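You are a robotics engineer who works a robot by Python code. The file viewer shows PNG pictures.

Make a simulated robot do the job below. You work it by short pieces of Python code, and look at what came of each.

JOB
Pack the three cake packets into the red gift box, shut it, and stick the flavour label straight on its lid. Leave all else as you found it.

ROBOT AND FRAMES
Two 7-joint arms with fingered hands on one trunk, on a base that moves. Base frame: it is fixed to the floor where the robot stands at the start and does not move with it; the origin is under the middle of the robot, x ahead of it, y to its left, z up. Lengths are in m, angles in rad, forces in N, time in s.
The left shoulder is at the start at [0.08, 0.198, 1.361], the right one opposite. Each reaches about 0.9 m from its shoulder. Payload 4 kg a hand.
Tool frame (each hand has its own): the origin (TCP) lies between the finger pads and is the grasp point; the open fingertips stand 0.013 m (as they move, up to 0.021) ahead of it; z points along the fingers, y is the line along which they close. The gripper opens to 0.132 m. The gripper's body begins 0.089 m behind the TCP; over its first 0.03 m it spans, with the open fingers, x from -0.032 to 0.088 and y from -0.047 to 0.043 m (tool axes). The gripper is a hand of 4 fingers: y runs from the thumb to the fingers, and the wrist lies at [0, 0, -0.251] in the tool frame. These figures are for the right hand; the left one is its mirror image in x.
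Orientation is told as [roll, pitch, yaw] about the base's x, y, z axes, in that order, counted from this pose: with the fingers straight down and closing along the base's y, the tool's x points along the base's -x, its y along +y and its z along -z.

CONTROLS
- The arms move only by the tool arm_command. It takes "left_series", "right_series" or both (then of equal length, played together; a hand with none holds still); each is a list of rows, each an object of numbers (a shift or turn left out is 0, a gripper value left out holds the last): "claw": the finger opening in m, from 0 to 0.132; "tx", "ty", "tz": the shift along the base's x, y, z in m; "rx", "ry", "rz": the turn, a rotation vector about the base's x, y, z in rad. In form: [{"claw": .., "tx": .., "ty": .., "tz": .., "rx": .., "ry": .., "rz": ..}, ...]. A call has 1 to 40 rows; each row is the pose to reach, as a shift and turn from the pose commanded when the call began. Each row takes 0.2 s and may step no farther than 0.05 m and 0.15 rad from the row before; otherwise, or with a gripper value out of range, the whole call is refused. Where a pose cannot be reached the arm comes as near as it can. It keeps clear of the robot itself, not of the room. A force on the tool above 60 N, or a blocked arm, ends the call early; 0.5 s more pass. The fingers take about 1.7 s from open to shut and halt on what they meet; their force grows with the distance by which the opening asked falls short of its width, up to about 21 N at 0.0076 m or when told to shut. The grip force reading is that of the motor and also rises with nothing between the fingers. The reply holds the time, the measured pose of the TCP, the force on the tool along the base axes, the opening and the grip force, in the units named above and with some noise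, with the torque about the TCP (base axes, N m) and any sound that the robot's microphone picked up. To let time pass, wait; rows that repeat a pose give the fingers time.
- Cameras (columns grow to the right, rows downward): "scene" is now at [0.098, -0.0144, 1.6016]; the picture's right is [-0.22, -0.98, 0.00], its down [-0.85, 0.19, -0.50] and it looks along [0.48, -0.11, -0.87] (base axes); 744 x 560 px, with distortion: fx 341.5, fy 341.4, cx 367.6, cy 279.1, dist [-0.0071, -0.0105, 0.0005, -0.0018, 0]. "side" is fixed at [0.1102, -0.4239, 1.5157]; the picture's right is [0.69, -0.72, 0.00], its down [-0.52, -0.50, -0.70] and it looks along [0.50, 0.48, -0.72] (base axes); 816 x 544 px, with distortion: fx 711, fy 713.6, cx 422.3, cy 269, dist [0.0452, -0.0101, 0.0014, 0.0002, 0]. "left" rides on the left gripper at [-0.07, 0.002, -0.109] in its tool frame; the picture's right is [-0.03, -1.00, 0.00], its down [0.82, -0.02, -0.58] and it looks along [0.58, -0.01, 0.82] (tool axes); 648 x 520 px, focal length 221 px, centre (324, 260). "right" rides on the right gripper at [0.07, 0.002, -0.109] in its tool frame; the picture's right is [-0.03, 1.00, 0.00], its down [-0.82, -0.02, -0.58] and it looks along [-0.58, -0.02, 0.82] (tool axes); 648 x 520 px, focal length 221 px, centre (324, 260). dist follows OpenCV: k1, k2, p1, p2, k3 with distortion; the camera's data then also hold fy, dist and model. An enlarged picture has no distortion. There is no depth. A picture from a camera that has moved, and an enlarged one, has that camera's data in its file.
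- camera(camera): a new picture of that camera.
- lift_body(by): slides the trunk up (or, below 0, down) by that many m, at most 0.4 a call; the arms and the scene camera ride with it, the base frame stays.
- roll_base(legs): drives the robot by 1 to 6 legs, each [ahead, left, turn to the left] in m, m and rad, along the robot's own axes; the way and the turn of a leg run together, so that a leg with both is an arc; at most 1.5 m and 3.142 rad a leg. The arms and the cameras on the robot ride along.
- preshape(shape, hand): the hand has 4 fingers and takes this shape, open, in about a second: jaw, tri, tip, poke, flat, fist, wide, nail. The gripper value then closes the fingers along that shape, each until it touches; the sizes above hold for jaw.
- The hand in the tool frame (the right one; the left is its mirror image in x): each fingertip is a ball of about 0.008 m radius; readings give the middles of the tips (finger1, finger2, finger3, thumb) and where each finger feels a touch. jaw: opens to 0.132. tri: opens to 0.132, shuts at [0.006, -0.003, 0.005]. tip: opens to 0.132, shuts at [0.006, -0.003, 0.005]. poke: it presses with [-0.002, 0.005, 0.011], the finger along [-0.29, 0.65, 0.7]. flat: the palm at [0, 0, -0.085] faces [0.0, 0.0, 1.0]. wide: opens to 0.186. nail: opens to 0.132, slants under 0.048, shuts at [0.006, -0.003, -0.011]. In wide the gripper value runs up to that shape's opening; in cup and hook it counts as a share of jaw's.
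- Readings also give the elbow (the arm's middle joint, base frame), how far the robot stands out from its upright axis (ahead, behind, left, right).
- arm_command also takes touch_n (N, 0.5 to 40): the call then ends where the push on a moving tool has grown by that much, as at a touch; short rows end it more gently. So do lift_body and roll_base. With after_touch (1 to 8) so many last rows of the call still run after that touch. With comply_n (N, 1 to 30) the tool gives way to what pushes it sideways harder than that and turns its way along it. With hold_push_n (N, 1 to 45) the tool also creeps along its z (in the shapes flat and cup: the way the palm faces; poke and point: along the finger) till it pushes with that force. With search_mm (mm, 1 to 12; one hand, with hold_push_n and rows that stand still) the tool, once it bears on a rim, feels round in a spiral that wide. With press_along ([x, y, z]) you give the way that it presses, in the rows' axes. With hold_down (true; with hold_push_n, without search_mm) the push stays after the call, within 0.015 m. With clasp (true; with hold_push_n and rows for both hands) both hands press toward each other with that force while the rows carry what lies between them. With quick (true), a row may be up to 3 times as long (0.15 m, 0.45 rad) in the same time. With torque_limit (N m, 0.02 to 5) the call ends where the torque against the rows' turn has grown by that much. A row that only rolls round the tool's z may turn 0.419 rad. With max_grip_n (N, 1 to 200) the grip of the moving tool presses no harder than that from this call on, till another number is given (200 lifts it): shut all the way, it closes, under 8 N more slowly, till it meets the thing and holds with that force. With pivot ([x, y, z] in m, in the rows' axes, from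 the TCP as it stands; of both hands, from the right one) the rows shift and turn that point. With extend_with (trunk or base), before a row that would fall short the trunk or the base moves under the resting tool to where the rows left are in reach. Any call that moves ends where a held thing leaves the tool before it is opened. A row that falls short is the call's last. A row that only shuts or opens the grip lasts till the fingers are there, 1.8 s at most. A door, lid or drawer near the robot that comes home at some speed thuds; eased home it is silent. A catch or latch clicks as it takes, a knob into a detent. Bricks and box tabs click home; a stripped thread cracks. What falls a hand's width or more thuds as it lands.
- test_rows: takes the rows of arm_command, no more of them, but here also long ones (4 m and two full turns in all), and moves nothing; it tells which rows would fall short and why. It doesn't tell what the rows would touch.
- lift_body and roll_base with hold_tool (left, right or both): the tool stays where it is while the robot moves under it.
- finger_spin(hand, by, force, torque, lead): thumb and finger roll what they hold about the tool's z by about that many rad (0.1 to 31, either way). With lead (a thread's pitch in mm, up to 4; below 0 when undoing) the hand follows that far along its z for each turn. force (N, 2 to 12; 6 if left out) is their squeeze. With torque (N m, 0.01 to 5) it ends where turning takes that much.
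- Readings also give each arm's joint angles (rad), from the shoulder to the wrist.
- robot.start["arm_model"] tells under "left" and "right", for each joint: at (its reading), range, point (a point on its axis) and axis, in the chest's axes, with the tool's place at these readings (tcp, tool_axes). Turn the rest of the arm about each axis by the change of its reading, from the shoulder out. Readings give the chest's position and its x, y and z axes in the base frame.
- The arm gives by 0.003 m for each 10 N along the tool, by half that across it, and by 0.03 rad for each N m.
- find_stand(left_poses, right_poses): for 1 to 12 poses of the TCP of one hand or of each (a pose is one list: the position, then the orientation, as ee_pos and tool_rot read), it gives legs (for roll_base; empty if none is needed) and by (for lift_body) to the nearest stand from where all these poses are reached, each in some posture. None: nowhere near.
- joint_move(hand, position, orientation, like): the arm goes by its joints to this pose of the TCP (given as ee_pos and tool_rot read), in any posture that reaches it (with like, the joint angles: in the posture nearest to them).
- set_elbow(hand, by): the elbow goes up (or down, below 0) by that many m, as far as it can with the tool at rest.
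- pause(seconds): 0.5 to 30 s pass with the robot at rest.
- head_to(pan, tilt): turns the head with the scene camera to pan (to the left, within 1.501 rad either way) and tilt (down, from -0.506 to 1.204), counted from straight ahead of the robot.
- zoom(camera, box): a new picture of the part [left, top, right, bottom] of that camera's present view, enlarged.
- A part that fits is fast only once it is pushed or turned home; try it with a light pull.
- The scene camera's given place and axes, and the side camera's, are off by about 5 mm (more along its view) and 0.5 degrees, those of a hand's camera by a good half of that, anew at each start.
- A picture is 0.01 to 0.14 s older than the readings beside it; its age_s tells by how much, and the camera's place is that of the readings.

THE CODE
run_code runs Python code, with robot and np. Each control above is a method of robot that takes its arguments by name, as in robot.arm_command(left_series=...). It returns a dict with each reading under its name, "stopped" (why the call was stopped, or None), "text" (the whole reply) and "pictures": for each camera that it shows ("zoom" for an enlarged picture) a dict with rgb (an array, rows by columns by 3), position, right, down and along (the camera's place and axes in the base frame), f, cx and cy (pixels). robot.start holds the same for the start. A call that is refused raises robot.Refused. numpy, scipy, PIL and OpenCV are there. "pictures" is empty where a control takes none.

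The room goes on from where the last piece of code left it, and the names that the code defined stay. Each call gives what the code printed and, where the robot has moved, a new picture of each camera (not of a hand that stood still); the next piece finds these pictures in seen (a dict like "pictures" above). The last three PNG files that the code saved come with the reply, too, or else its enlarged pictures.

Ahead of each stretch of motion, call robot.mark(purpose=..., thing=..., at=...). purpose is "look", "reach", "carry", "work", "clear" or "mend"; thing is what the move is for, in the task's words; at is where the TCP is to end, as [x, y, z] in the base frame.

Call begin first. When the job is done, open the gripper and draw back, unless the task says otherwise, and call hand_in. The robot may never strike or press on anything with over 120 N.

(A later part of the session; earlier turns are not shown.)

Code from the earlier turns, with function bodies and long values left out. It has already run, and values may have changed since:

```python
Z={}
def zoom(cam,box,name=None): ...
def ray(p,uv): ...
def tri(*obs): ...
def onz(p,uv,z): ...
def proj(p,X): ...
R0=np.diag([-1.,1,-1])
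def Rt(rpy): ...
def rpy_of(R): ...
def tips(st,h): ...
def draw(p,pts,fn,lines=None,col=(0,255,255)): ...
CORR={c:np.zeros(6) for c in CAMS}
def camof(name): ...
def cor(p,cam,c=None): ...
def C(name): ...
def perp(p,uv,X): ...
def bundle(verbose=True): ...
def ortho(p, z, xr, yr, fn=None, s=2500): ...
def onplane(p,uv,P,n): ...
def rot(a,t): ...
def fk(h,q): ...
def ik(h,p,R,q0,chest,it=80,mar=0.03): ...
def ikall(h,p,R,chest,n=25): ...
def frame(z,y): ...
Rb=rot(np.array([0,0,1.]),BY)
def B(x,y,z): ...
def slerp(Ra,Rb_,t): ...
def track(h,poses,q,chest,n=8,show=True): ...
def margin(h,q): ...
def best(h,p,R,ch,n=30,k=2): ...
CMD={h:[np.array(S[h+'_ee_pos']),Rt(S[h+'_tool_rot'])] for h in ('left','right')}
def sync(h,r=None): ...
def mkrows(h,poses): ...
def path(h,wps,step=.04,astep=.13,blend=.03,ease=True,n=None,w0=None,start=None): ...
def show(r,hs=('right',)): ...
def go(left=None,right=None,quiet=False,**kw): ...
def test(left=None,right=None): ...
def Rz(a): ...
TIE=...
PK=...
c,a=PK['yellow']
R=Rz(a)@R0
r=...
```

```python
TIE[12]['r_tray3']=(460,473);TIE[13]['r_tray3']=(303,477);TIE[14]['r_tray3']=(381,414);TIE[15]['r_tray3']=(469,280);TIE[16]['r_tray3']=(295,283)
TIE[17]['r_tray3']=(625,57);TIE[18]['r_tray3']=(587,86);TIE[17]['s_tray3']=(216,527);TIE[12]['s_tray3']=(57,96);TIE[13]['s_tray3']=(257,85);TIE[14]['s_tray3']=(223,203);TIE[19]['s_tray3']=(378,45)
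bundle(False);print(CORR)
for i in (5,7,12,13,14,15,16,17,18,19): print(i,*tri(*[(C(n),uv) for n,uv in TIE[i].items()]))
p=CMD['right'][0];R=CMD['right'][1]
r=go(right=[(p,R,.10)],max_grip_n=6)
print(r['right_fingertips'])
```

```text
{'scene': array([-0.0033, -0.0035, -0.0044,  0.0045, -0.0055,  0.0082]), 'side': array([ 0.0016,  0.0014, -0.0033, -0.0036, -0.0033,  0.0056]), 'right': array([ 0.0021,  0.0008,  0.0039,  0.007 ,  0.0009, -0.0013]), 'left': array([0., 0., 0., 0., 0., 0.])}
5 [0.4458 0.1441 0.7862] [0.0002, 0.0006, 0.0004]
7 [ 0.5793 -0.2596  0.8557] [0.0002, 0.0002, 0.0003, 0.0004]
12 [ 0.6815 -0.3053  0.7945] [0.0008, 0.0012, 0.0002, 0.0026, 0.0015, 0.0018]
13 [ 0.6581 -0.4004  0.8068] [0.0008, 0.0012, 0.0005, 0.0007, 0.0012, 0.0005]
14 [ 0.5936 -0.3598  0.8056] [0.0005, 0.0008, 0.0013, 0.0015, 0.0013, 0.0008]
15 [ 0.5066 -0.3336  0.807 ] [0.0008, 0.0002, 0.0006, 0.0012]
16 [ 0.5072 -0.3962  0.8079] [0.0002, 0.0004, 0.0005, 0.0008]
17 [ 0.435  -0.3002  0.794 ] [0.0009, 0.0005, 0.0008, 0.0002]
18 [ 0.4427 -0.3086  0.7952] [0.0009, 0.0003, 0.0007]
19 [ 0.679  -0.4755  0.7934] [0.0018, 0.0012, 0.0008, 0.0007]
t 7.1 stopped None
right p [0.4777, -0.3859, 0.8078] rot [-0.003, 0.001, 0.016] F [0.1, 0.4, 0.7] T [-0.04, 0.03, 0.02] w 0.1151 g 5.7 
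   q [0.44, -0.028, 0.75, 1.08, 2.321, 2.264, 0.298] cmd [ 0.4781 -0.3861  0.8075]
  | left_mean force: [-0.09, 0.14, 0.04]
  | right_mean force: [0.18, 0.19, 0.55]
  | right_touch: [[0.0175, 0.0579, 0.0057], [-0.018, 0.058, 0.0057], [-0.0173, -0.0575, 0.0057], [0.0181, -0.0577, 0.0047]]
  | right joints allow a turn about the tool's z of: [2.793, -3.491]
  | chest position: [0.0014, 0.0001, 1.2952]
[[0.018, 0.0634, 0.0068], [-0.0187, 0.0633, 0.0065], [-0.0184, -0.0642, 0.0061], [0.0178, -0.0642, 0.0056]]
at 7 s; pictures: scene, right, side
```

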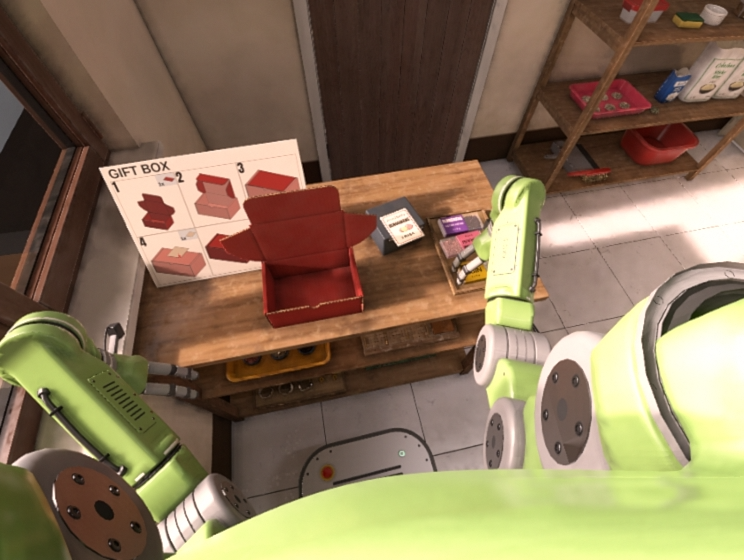

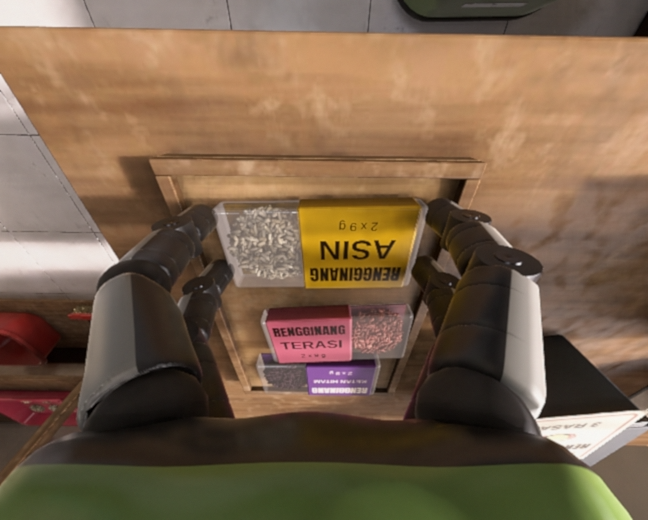

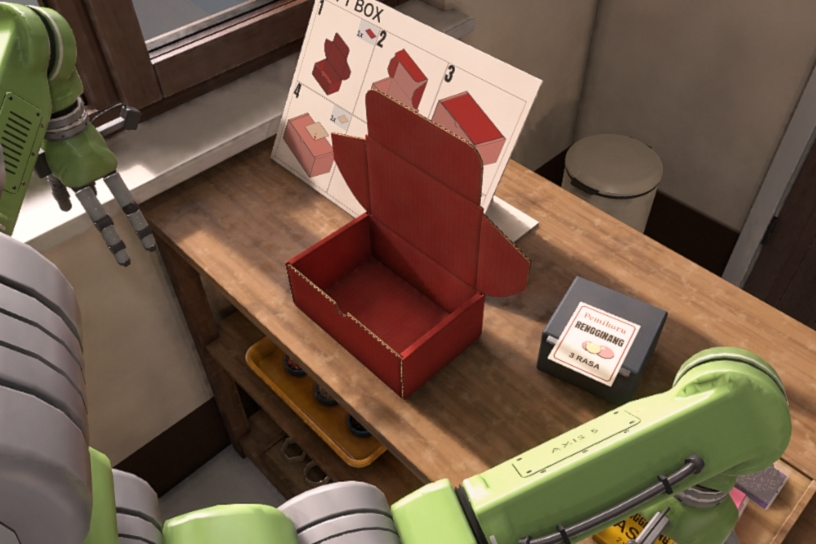

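```python
BC=np.array([0.5135,0.0352,0.0])
RB=Rb@R0
pl=B(-0.001,0,0.806)
robot.mark(purpose='carry',thing='yellow cake packet',at=list(pl))
p=CMD['right'][0]
r=go(right=path('right',[(p+[0,0,.05],None),([.49,-.22,.905],None),(B(-.001,0,.905),RB),(B(-.001,0,.865),RB)],blend=.025))
zoom('right',[100,110,548,440],'r_in1')
```

```text
t 11.2 stopped None
right p [0.5109, 0.0357, 0.866] rot [0.0, 0.002, -0.021] F [-0.6, 0.4, -0.5] T [0.01, 0.03, 0.0] w 0.1143 g 6.1 
   q [-0.499, 0.229, 0.616, 1.044, 2.218, 2.417, 1.168] cmd [0.5125 0.0352 0.865 ]
  | right_touch: [[0.0174, 0.0581, 0.0057], [-0.0179, 0.059, 0.006], [-0.0182, -0.058, 0.0068], [0.0183, -0.0576, 0.0045]]
  | right joints allow a turn about the tool's z of: [1.92, -4.363]
  | chest position: [0.0021, 0.0027, 1.3065]
at 11 s; pictures: scene, right, side, 037_zoom.png
```

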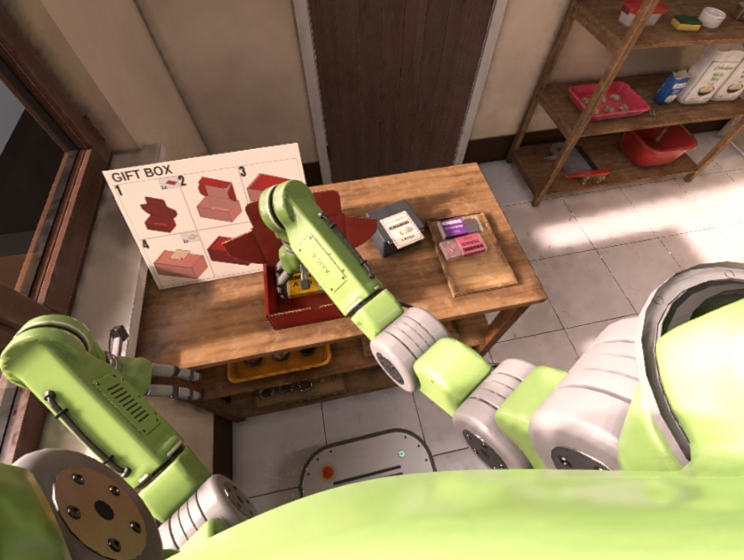

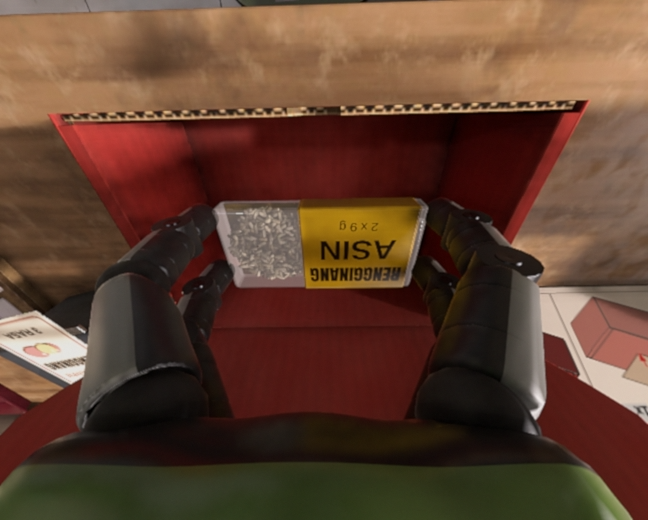

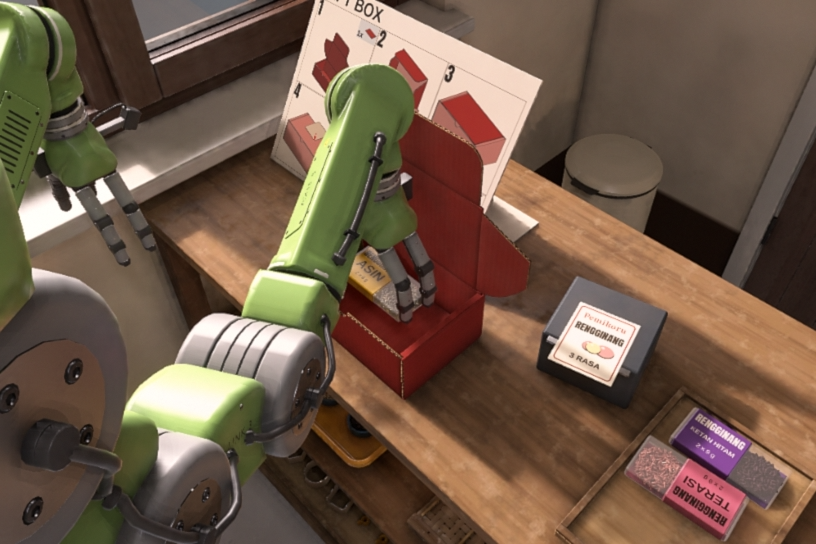

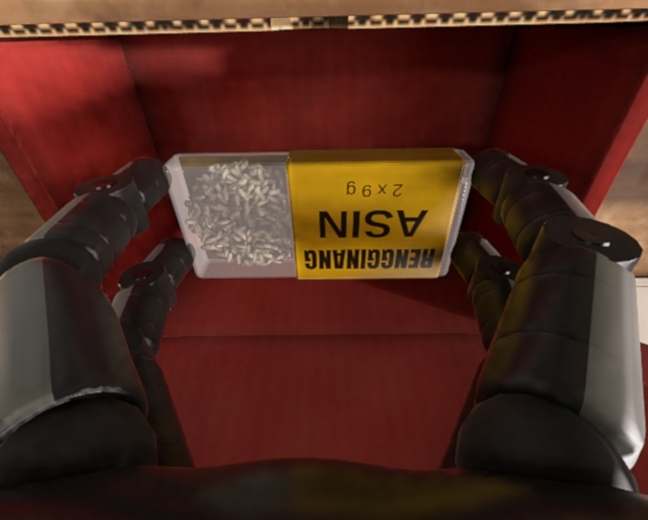

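```python
Z['r_boxA']=seen['right']
r=go(right=path('right',[(B(-.001,0,.82),RB)],step=.025,ease=False),quiet=True)
r=go(right=path('right',[(B(-.001,0,.801),RB)],step=.004,ease=False),touch_n=2.5)
zt=r['right_ee_pos'][2]
if r['stopped']:
    robot.mark(purpose='clear',thing='yellow cake packet',at=list(B(-.001,0,.9)))
    p=CMD['right'][0]
    r=go(right=[(p,RB,.127)])
```

```text
t 13.5 stopped None
right p [0.5124, 0.0349, 0.8028] rot [-0.002, 0.002, -0.019] F [-0.4, -0.2, 0.0] T [0.03, 0.03, 0.03] w 0.1143 g 5.8 
   q [-0.494, 0.281, 0.424, 1.031, 2.389, 2.159, 1.333] cmd [0.5125 0.0352 0.801 ]
  | right_touch: [[0.0184, 0.0588, 0.0059], [-0.0184, 0.058, 0.0052], [-0.0178, -0.0579, 0.0065], [0.0181, -0.0583, 0.0055]]
  | right joints allow a turn about the tool's z of: [1.571, -4.538]
  | chest position: [0.0022, 0.0027, 1.3065]
at 14 s; pictures: scene, right, side
```

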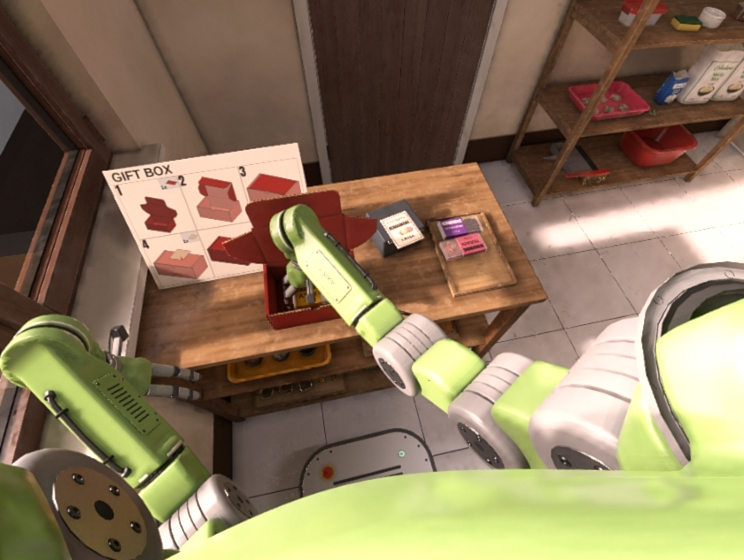

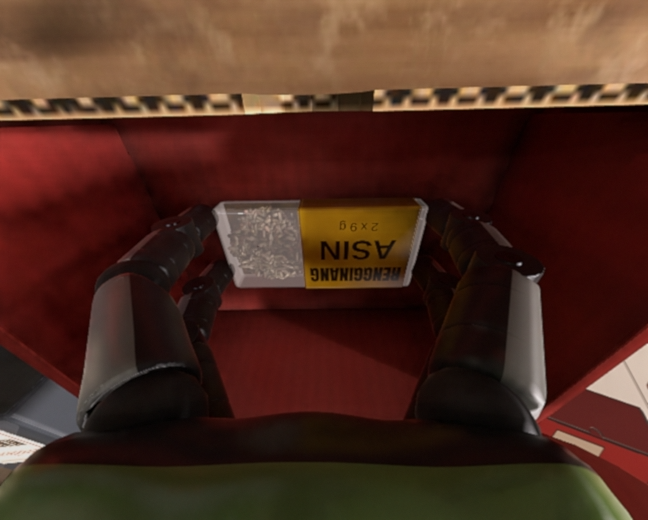

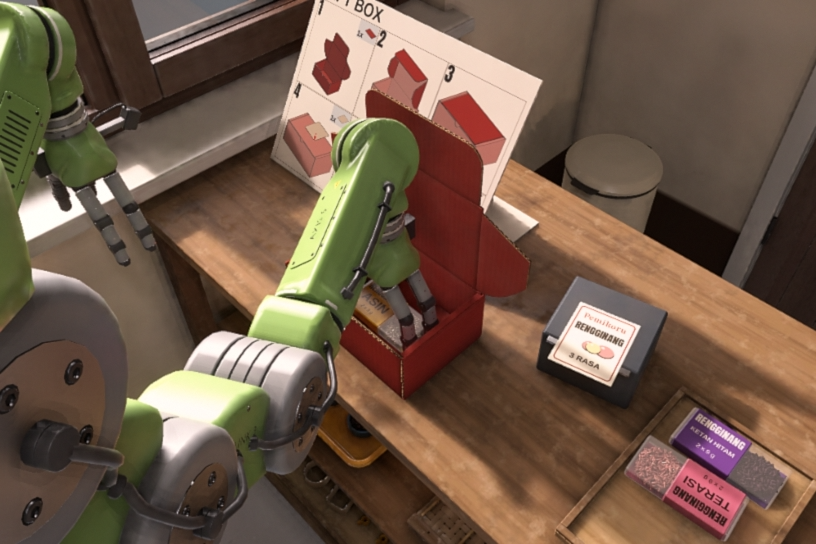

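```python
r=go(right=path('right',[(B(-.001,0,.796),RB)],step=.002,ease=False),touch_n=2.5)
zt=r['right_ee_pos'][2]
if r['stopped']:
    robot.mark(purpose='clear',thing='yellow cake packet',at=list(B(-.001,0,.9)))
    p=CMD['right'][0]
    r=go(right=[(p,RB,.127)])
```

```text
t 14.7 stopped stopped in row 3 (right hand): the force on the tool changed by as much as was asked; the commanded pose now lies on the row's line, as far along as the tool got
right p [0.5132, 0.0349, 0.8008] rot [-0.002, 0.002, -0.021] F [-0.6, -1.1, -0.1] T [-0.02, 0.0, -0.02] w 0.1145 g 5.5 
   q [-0.494, 0.283, 0.422, 1.03, 2.391, 2.155, 1.335] cmd [0.5132 0.0349 0.8008]
  | right_touch: [[0.0182, 0.0576, 0.0057], [-0.0181, 0.0578, 0.0056], [-0.018, -0.0584, 0.0065], [0.018, -0.0578, 0.006]]
  | right joints allow a turn about the tool's z of: [1.571, -4.538]
  | chest position: [0.0022, 0.0028, 1.3065]
  | stopped in row 3 (right hand): the force on the tool changed by as much as was asked; the commanded pose now lies on the row's line, as far along as the tool got
t 15.3 stopped None
right p [0.5126, 0.0346, 0.801] rot [0.006, 0.002, -0.027] F [0.2, -0.5, 0.2] T [-0.01, 0.03, -0.02] w 0.1157 g 0.0 
   q [-0.492, 0.279, 0.421, 1.037, 2.4, 2.15, 1.346] cmd [0.5132 0.0349 0.8008]
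  | right joints allow a turn about the tool's z of: [1.571, -4.538]
  | chest position: [0.002, 0.0027, 1.3065]
at 16 s; pictures: scene, right, side
```

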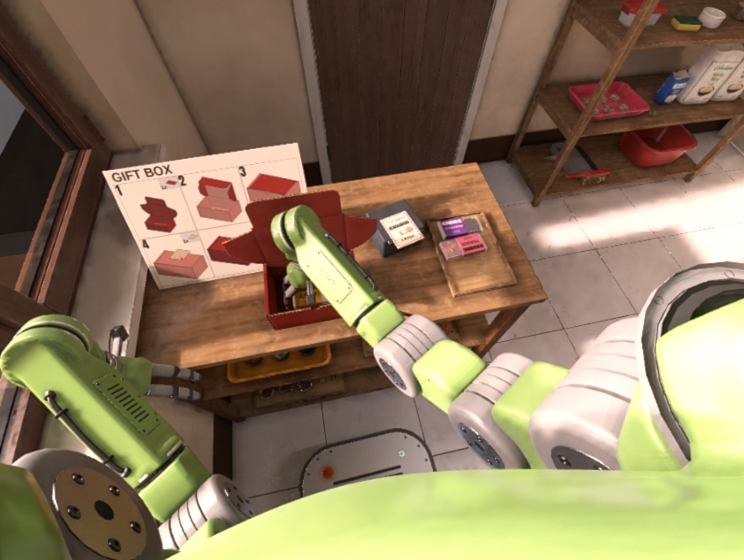

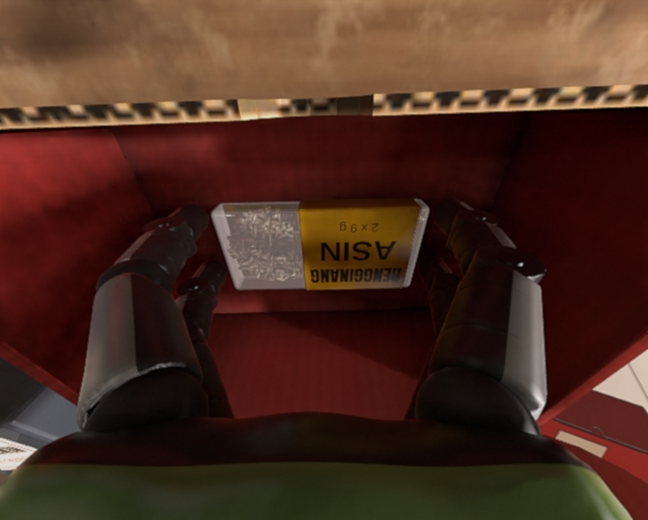

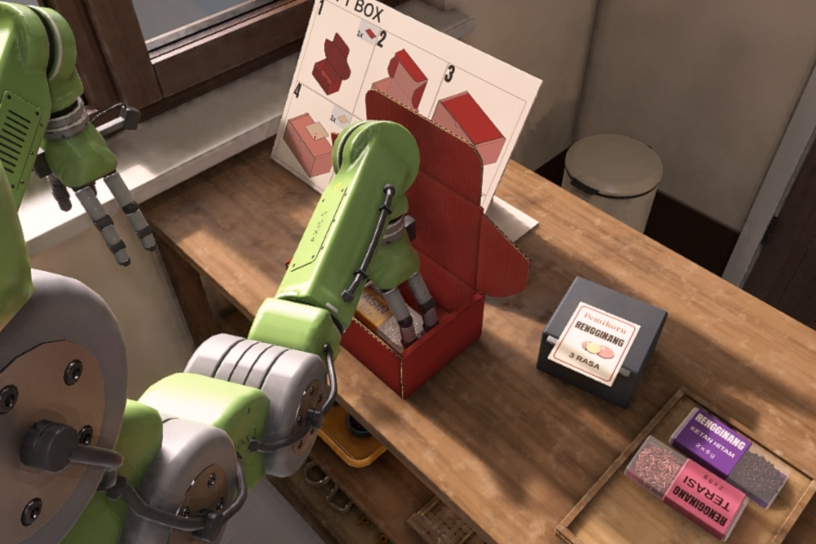

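```python
c,a=PK['pink'];R=Rz(a)@R0
r=go(right=path('right',[(B(-.001,0,.825),RB,.128),(B(-.001,0,.875),RB,.128)],w0=.127,step=.03,ease=False),quiet=True)
robot.mark(purpose='reach',thing='pink cake packet',at=[c[0],c[1],0.809])
r=go(right=path('right',[(B(-.001,0,.905),RB,.128),([.51,-.2,.905],None,.128),([c[0]-.01,c[1],.885],R,.128),([c[0],c[1],.835],R,.128)],blend=.022))
zoom('right',[160,140,480,380],'r_pink')
ortho(C('r_pink'),0.807,(0.50,0.70),(-0.50,-0.28),'a.png',s=3000)
zoom('side',[280,200,500,380],'d_in1')
```

```text
t 20.4 stopped None
right p [0.5664, -0.3686, 0.8324] rot [0.001, 0.0, 0.065] F [0.7, 0.3, -0.1] T [-0.02, -0.06, 0.02] w 0.1277 g 0.1 
   q [0.34, 0.326, 0.559, 0.857, 2.386, 2.169, 0.405] cmd [ 0.565 -0.372  0.835]
  | right joints allow a turn about the tool's z of: [2.618, -3.491]
  | chest position: [0.003, -0.0008, 1.3063]
at 20 s; pictures: scene, right, side, a.png
```

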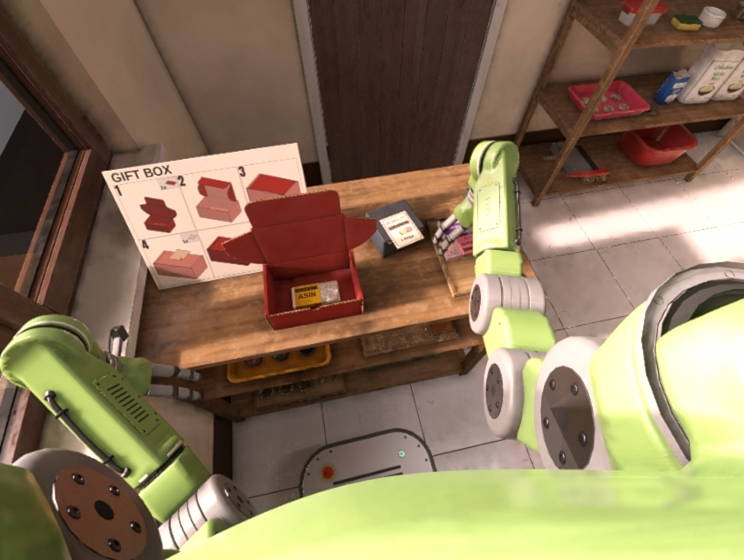

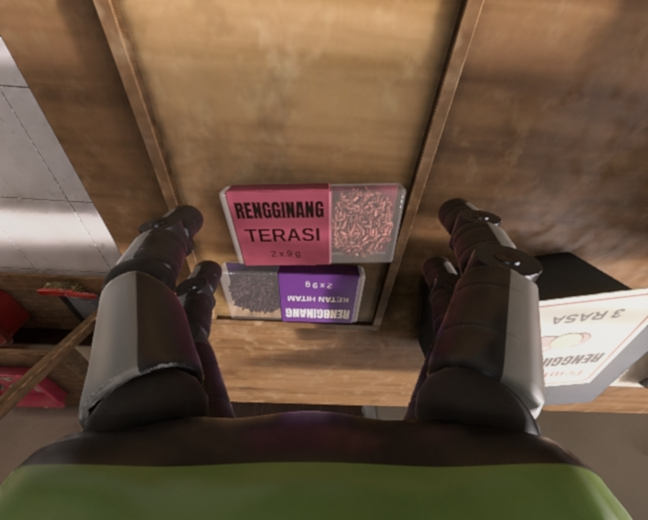

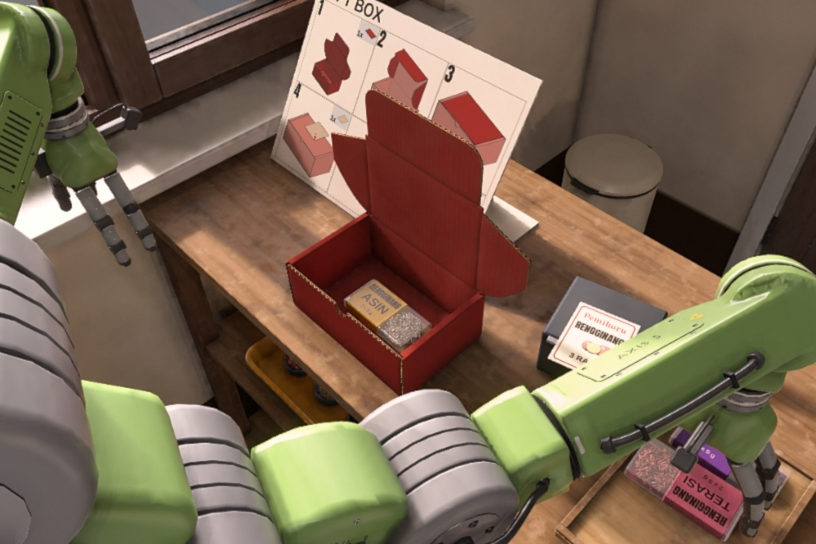

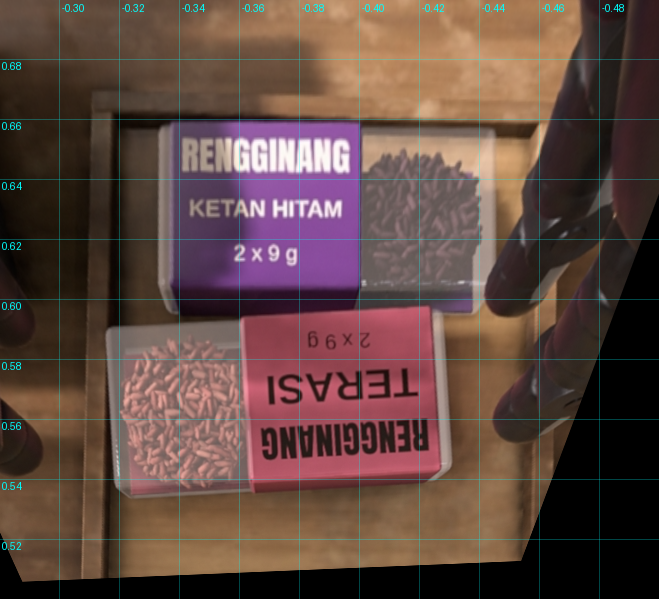

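```python
c=np.array([.568,-.373]);R=Rz(.069)@R0
r=go(right=path('right',[([c[0],c[1],.82],R),([c[0],c[1],.805],R)],step=.005,ease=False),touch_n=3)
p=CMD['right'][0].copy()
if p[2]<.812:
    if r['stopped']: p[2]+=.001
    r=go(right=[(p,R,.10)],max_grip_n=6)
```

```text
t 22.9 stopped None
right p [0.5696, -0.3714, 0.8051] rot [0.008, 0.002, 0.065] F [1.3, 1.4, 2.2] T [0.14, 0.01, -0.01] w 0.128 g 0.0 
   q [0.347, 0.379, 0.464, 0.824, 2.457, 2.053, 0.468] cmd [ 0.568 -0.373  0.805]
  | right_touch: [[0.0189, 0.0699, 0.0101], [-0.0185, 0.0671, 0.0102], -, -]
  | right joints allow a turn about the tool's z of: [2.443, -3.665]
  | chest position: [0.0025, -0.0004, 1.3064]
t 24.0 stopped None
right p [0.5698, -0.3725, 0.8078] rot [0.011, 0.0, 0.065] F [-0.7, -1.0, 5.0] T [0.4, 0.09, -0.04] w 0.1222 g 6.4 
   q [0.347, 0.38, 0.466, 0.822, 2.459, 2.058, 0.466] cmd [ 0.568 -0.373  0.805]
  | left_mean force: [0.07, -0.01, -0.12]
  | right_mean force: [-0.23, 0.51, 3.32]
  | right_touch: [[0.0176, 0.0688, 0.0122], [-0.0176, 0.0668, 0.0122], [-0.0196, -0.0572, 0.007], [0.018, -0.0566, 0.0051]]
  | right joints allow a turn about the tool's z of: [2.443, -3.665]
  | chest position: [0.001, -0.0003, 1.3053]
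at 24 s; pictures: scene, right, side
```

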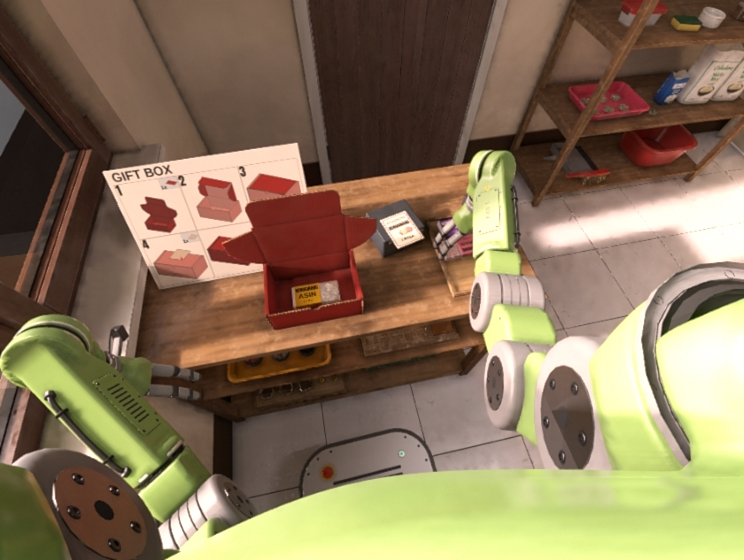

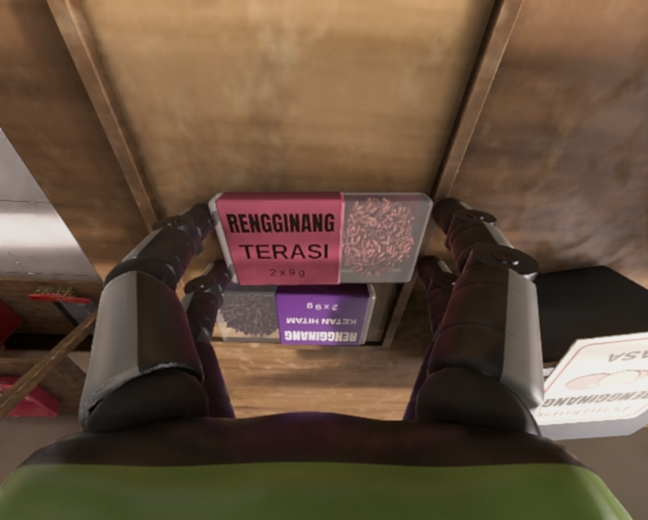

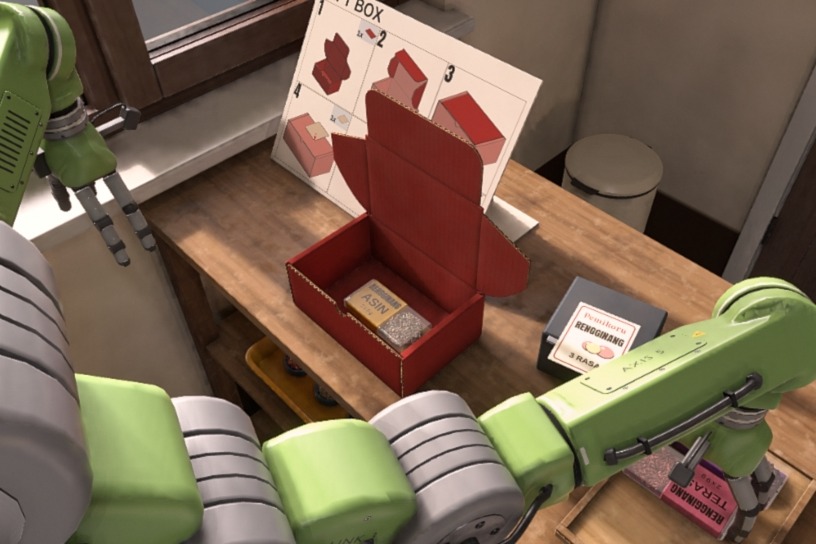

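```python
p=np.array([.568,-.373,.809])
r=go(right=[(p,R,.10),(p,R,.10),(p,R,.10)],max_grip_n=6)
print(r['right_fingertips'])
```

```text
t 24.8 stopped None
right p [0.5675, -0.3724, 0.8093] rot [0.006, 0.001, 0.063] F [0.2, -1.0, 1.9] T [0.11, -0.02, -0.09] w 0.1168 g 6.6 
   q [0.347, 0.368, 0.478, 0.831, 2.447, 2.07, 0.459] cmd [ 0.568 -0.373  0.809]
  | left_mean force: [0.07, 0.13, 0.06]
  | right_mean force: [0.48, -1.26, 1.68]
  | right_touch: [[0.0195, 0.0627, 0.0069], [-0.018, 0.0614, 0.0074], [-0.0184, -0.0569, 0.0062], [0.0179, -0.0562, 0.0057]]
  | right joints allow a turn about the tool's z of: [2.618, -3.665]
  | chest position: [0.0021, -0.0012, 1.3057]
[[0.0176, 0.0676, 0.0054], [-0.0182, 0.0663, 0.0071], [-0.018, -0.0625, 0.0054], [0.0176, -0.0616, 0.0065]]
at 25 s; pictures: scene, right, side
```

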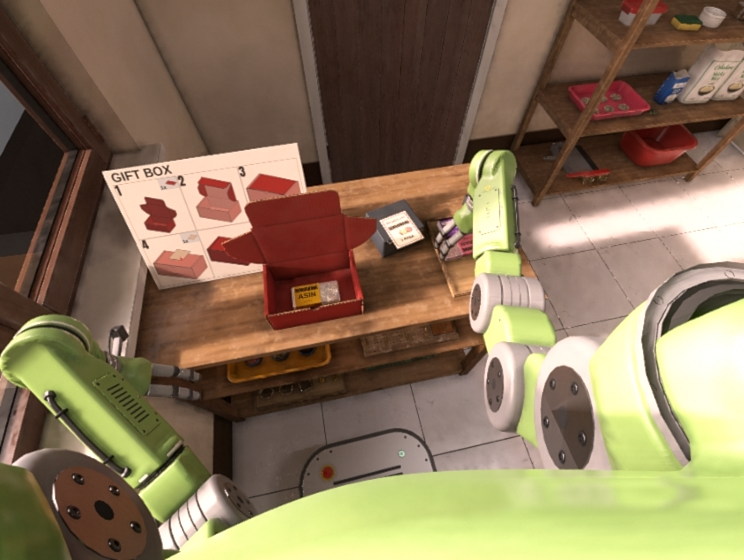

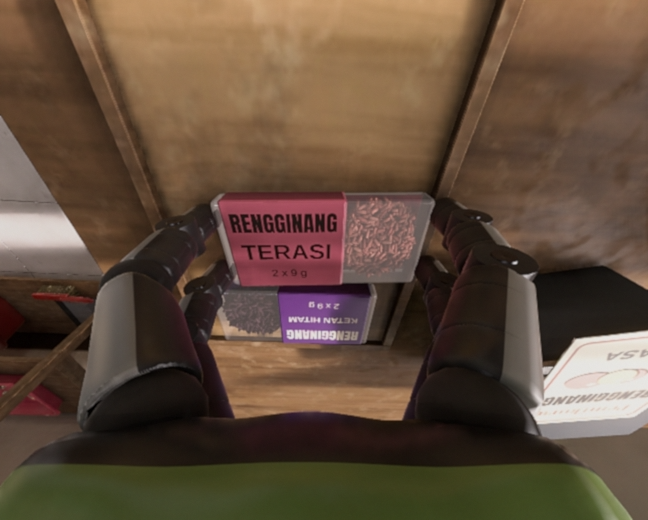

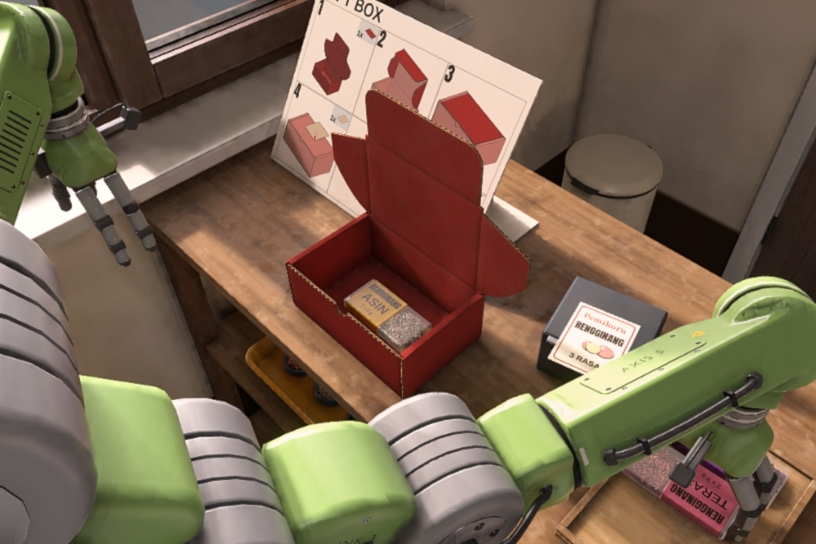

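```python
robot.mark(purpose='carry',thing='pink cake packet',at=list(B(-.001,0,.822)))
p=CMD['right'][0]
r=go(right=[(p+[0,0,.004],R),(p+[0,0,.012],R),(p+[0,0,.025],R)])
if .110<r['right_width']<.118:
    r=go(right=path('right',[(p+[-.005,0,.075],None),([.51,-.21,.91],None),(B(-.001,0,.905),RB),(B(-.001,0,.84),RB)],blend=.025))
```

```text
t 25.9 stopped None
right p [0.5671, -0.3721, 0.8341] rot [0.002, 0.0, 0.067] F [0.2, 0.1, -0.3] T [0.0, 0.02, 0.0] w 0.1164 g 5.7 
   q [0.347, 0.335, 0.553, 0.855, 2.386, 2.169, 0.4] cmd [ 0.568 -0.373  0.834]
  | right_touch: [[0.0195, 0.0598, 0.0043], [-0.0177, 0.0597, 0.0046], [-0.0188, -0.0567, 0.0061], [0.0178, -0.0564, 0.0047]]
  | right joints allow a turn about the tool's z of: [2.618, -3.491]
  | chest position: [0.0019, -0.001, 1.3057]
t 29.4 stopped None
right p [0.5097, 0.039, 0.8414] rot [0.001, 0.002, -0.028] F [0.0, 0.6, -0.1] T [-0.02, -0.02, 0.02] w 0.1164 g 6.3 
   q [-0.501, 0.279, 0.45, 1.1, 2.297, 2.307, 1.253] cmd [0.5125 0.0352 0.84  ]
  | right_touch: [[0.0191, 0.0609, 0.0048], [-0.0177, 0.0601, 0.0052], [-0.0196, -0.0563, 0.0069], [0.0181, -0.0545, 0.0047]]
  | right joints allow a turn about the tool's z of: [1.745, -4.538]
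  | chest position: [0.0014, 0.0026, 1.3125]
at 29 s; pictures: scene, right, side
```

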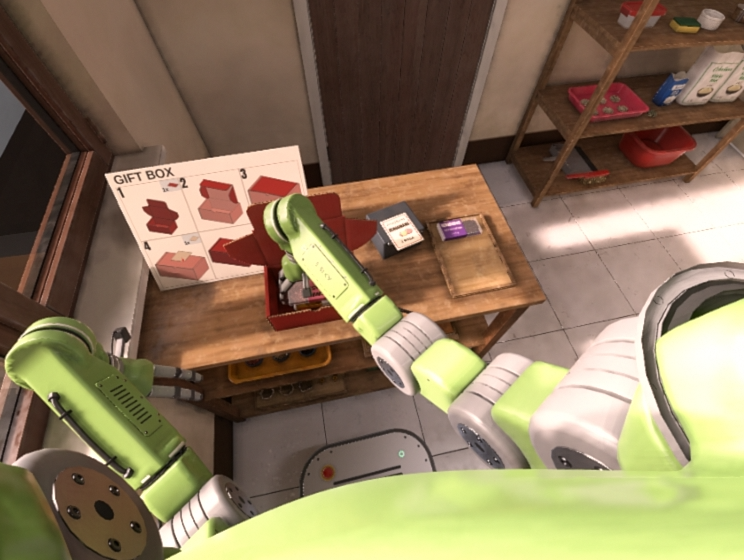

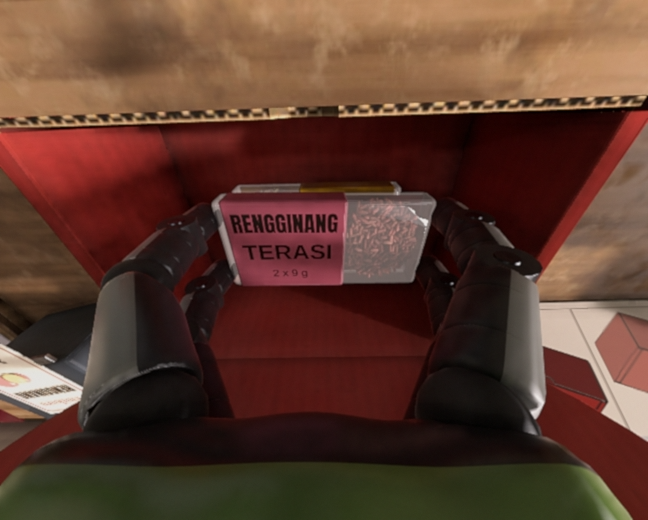

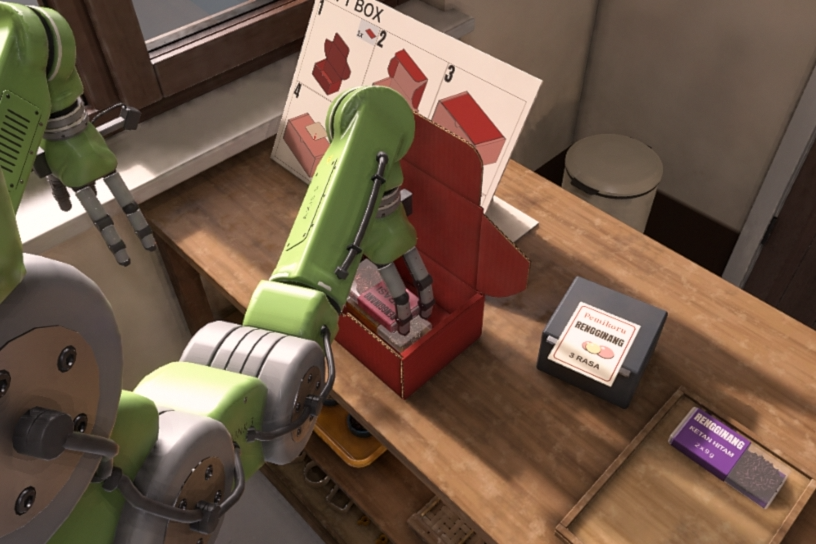

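```python
r=go(right=path('right',[(B(.002,-.002,.828),RB),(B(.002,-.002,.812),RB)],step=.004,ease=False),touch_n=2.5)
z2=r['right_ee_pos'][2]
if r['stopped'] and .812<z2<.83:
    robot.mark(purpose='clear',thing='pink cake packet',at=list(B(.002,-.002,.9)))
    p=CMD['right'][0]
    r=go(right=[(p,RB,.13),(p+[0,0,.002],RB,.13),(p+[0,0,.015],RB,.13),(p+[0,0,.04],RB,.13)])
    c,a=np.array([.631,-.3895]),0.0;R=R0
    robot.mark(purpose='reach',thing='purple cake packet',at=[c[0],c[1],0.806])
    r=go(right=path('right',[(B(0,0,.91),RB,.13),([.515,-.2,.91],None,.128),([c[0]-.04,c[1]+.02,.90],R,.126),([c[0],c[1],.87],R,.125),([c[0],c[1],.83],R,.125)],blend=.022,w0=.13))
    zoom('right',[160,140,480,380],'r_purp')
    ortho(C('r_purp'),0.806,(0.55,0.72),(-0.50,-0.28),'a.png',s=3000)
```

```text
t 31.7 stopped stopped in row 8 (right hand): the force on the tool changed by as much as was asked; the commanded pose now lies on the row's line, as far along as the tool got
right p [0.5143, 0.0365, 0.8162] rot [0.003, 0.0, -0.028] F [-0.7, -0.1, -0.3] T [-0.01, 0.0, -0.01] w 0.1164 g 6.2 
   q [-0.49, 0.305, 0.379, 1.079, 2.374, 2.192, 1.318] cmd [0.5143 0.0365 0.8162]
  | right_touch: [[0.0189, 0.0603, 0.0045], [-0.0184, 0.0597, 0.0046], [-0.0189, -0.0558, 0.007], [0.0181, -0.0558, 0.0049]]
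  | right joints allow a turn about the tool's z of: [1.745, -4.363]
  | chest position: [0.0015, 0.0027, 1.3124]
  | stopped in row 8 (right hand): the force on the tool changed by as much as was asked; the commanded pose now lies on the row's line, as far along as the tool got
t 33.5 stopped None
right p [0.5154, 0.0346, 0.856] rot [0.001, 0.0, -0.028] F [-0.2, 0.2, -0.2] T [-0.03, 0.04, -0.02] w 0.1299 g 0.0 
   q [-0.487, 0.279, 0.485, 1.098, 2.26, 2.363, 1.203] cmd [0.5143 0.0365 0.8562]
  | right joints allow a turn about the tool's z of: [1.745, -4.363]
  | chest position: [0.0012, 0.0026, 1.3124]
t 38.2 stopped None
right p [0.6318, -0.3935, 0.8291] rot [-0.001, -0.003, 0.004] F [-0.9, -1.1, 0.1] T [-0.01, -0.02, -0.01] w 0.1252 g 0.0 
   q [0.342, 0.805, 0.141, 0.597, 2.55, 1.864, 0.634] cmd [ 0.631  -0.3895  0.83  ]
  | right joints allow a turn about the tool's z of: [2.269, -3.665]
  | chest position: [0.0027, -0.0017, 1.3132]
at 38 s; pictures: scene, right, side, a.png
```

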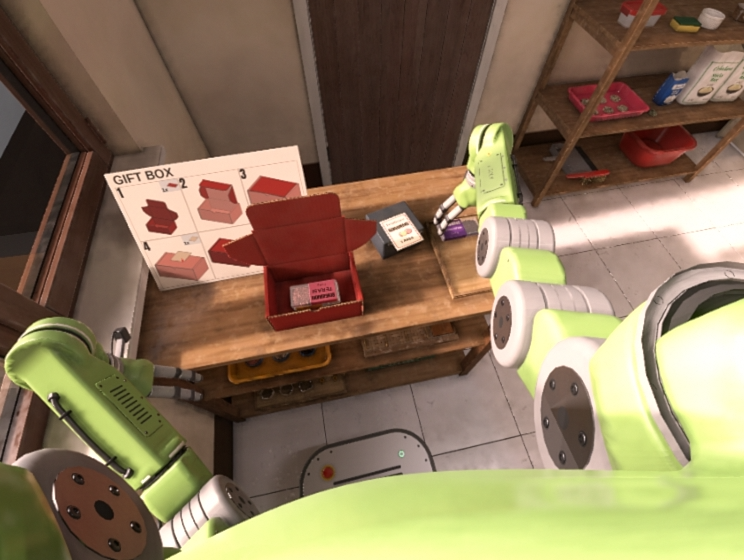

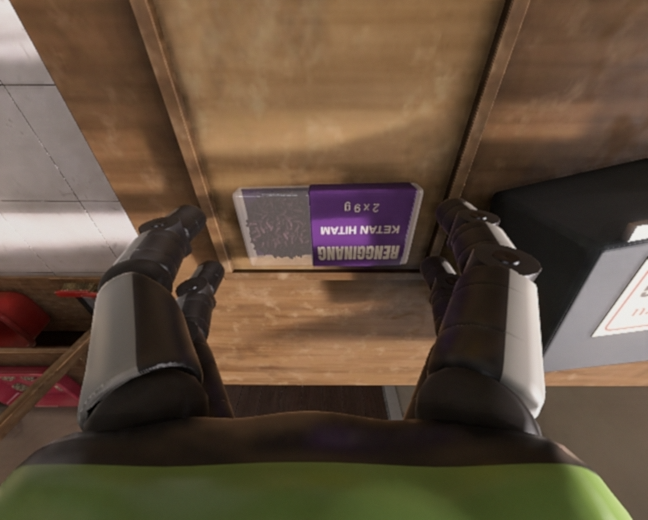

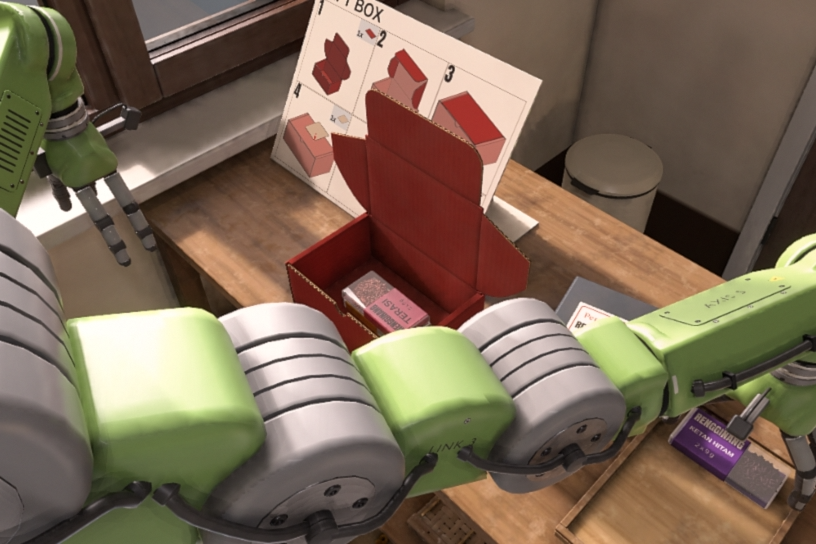

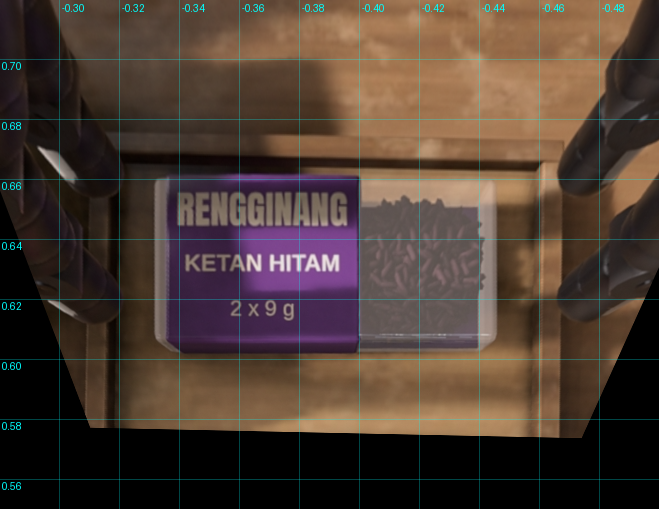

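```python
R=R0;c=np.array([.632,-.3865])
r=go(right=[([c[0],c[1],.824],R,.128),([c[0],c[1],.818],R,.128),([c[0],c[1],.813],R,.128),([c[0],c[1],.808],R,.128)],touch_n=3)
p=CMD['right'][0].copy()
if r['right_ee_pos'][2]<.811:
    if r['stopped']: p[2]+=.001
    r=go(right=[(p,R,.10)],max_grip_n=6)
```

```text
t 39.6 stopped None
right p [0.6332, -0.3881, 0.8084] rot [-0.001, -0.001, 0.004] F [-0.3, -0.2, 1.3] T [-0.01, 0.0, -0.04] w 0.1276 g 0.0 
   q [0.333, 0.86, 0.059, 0.541, 2.602, 1.752, 0.695] cmd [ 0.632  -0.3865  0.808 ]
  | right_touch: [[0.0187, 0.0772, 0.0122], -, -, -]
  | right joints allow a turn about the tool's z of: [2.269, -3.665]
  | chest position: [0.0028, -0.0017, 1.3132]
t 40.7 stopped None
right p [0.6331, -0.3878, 0.8087] rot [-0.001, -0.003, 0.004] F [1.4, 0.0, 2.4] T [0.06, 0.03, 0.01] w 0.1167 g 6.1 
   q [0.333, 0.862, 0.058, 0.539, 2.602, 1.752, 0.695] cmd [ 0.632  -0.3865  0.808 ]
  | left_mean force: [-0.03, 0.1, 0.2]
  | right_mean force: [0.24, -0.02, 0.61]
  | right_touch: [[0.0179, 0.0579, 0.0064], [-0.0177, 0.057, 0.0048], [-0.0182, -0.0591, 0.0058], [0.0177, -0.0573, 0.0055]]
  | right joints allow a turn about the tool's z of: [2.269, -3.665]
  | chest position: [0.0024, -0.0014, 1.3133]
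at 41 s; pictures: scene, right, side
```

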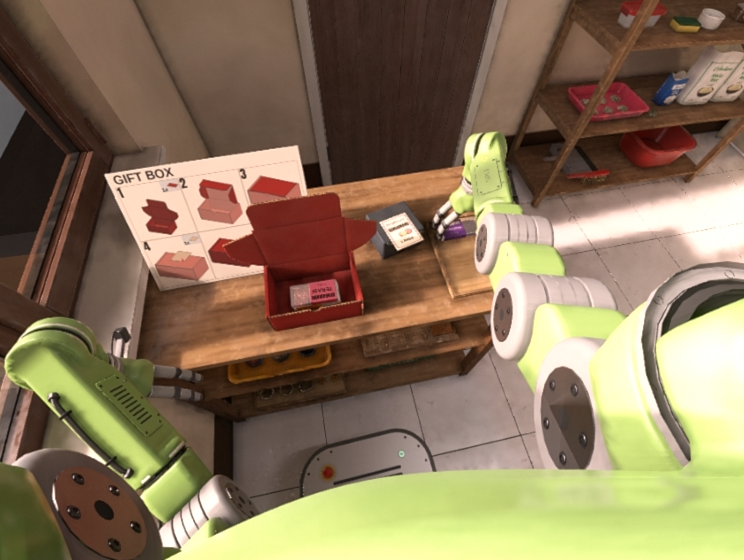

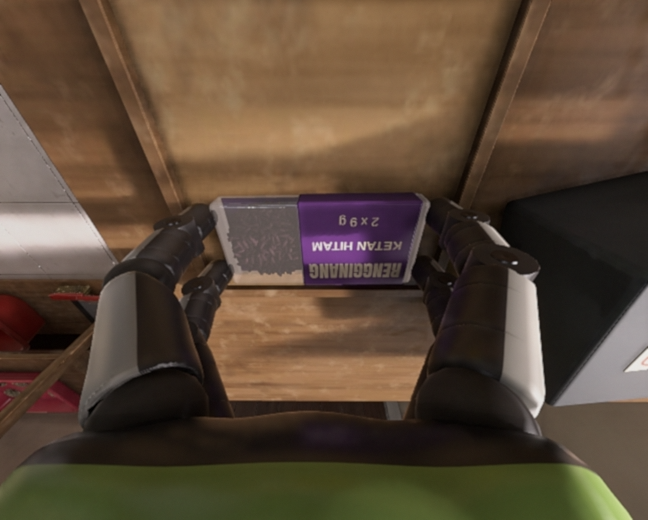

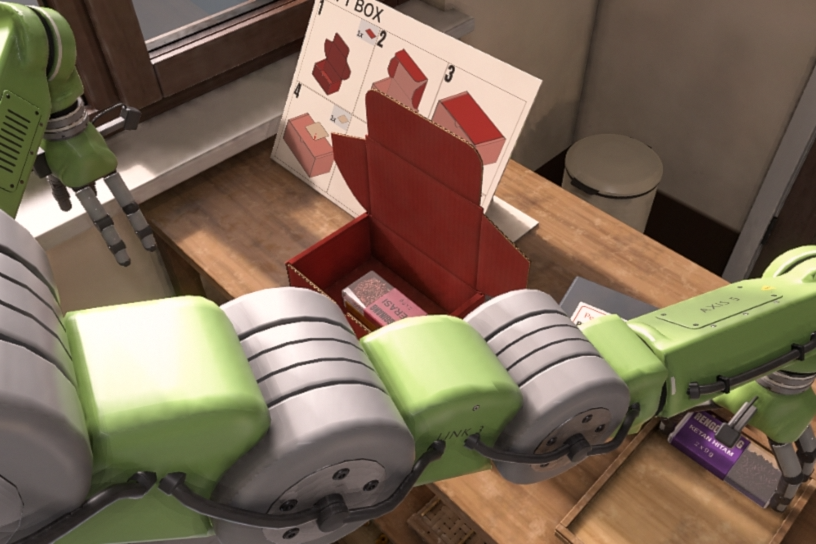

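```python
robot.mark(purpose='carry',thing='purple cake packet',at=list(B(.001,-.001,.831)))
p=CMD['right'][0]
r=go(right=path('right',[(p+[-.005,0,.07],None),([.56,-.33,.91],None),([.51,-.2,.91],None),(B(.001,-.001,.905),RB),(B(.001,-.001,.845),RB)],blend=.025))
if .110<r['right_width']<.119:
    r=go(right=path('right',[(B(.001,-.001,.825),RB)],step=.004,ease=False),touch_n=2.5)
```

```text
t 45.3 stopped None
right p [0.5154, 0.0314, 0.8462] rot [-0.001, 0.001, -0.025] F [0.0, 0.1, -0.6] T [0.01, 0.01, 0.0] w 0.1159 g 5.9 
   q [-0.485, 0.335, 0.333, 1.196, 2.251, 2.37, 1.192] cmd [0.5145 0.0342 0.845 ]
  | right_touch: [[0.0179, 0.0579, 0.0064], [-0.0177, 0.0563, 0.0061], [-0.0179, -0.0588, 0.006], [0.0179, -0.058, 0.0052]]
  | right joints allow a turn about the tool's z of: [1.745, -4.363]
  | chest position: [0.0033, 0.0014, 1.313]
t 47.1 stopped stopped in row 6 (right hand): the force on the tool changed by as much as was asked; the commanded pose now lies on the row's line, as far along as the tool got
right p [0.5167, 0.0313, 0.8318] rot [-0.001, -0.001, -0.025] F [0.6, -0.8, 1.6] T [0.0, -0.01, 0.03] w 0.1153 g 5.8 
   q [-0.483, 0.346, 0.295, 1.185, 2.297, 2.302, 1.239] cmd [0.5167 0.0313 0.8318]
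  | right_touch: [[0.0177, 0.0578, 0.0061], [-0.0182, 0.0566, 0.0062], [-0.0181, -0.0597, 0.006], [0.0181, -0.0582, 0.0049]]
  | right joints allow a turn about the tool's z of: [1.745, -4.363]
  | chest position: [0.0034, 0.0014, 1.313]
  | stopped in row 6 (right hand): the force on the tool changed by as much as was asked; the commanded pose now lies on the row's line, as far along as the tool got
at 47 s; pictures: scene, right, side
```

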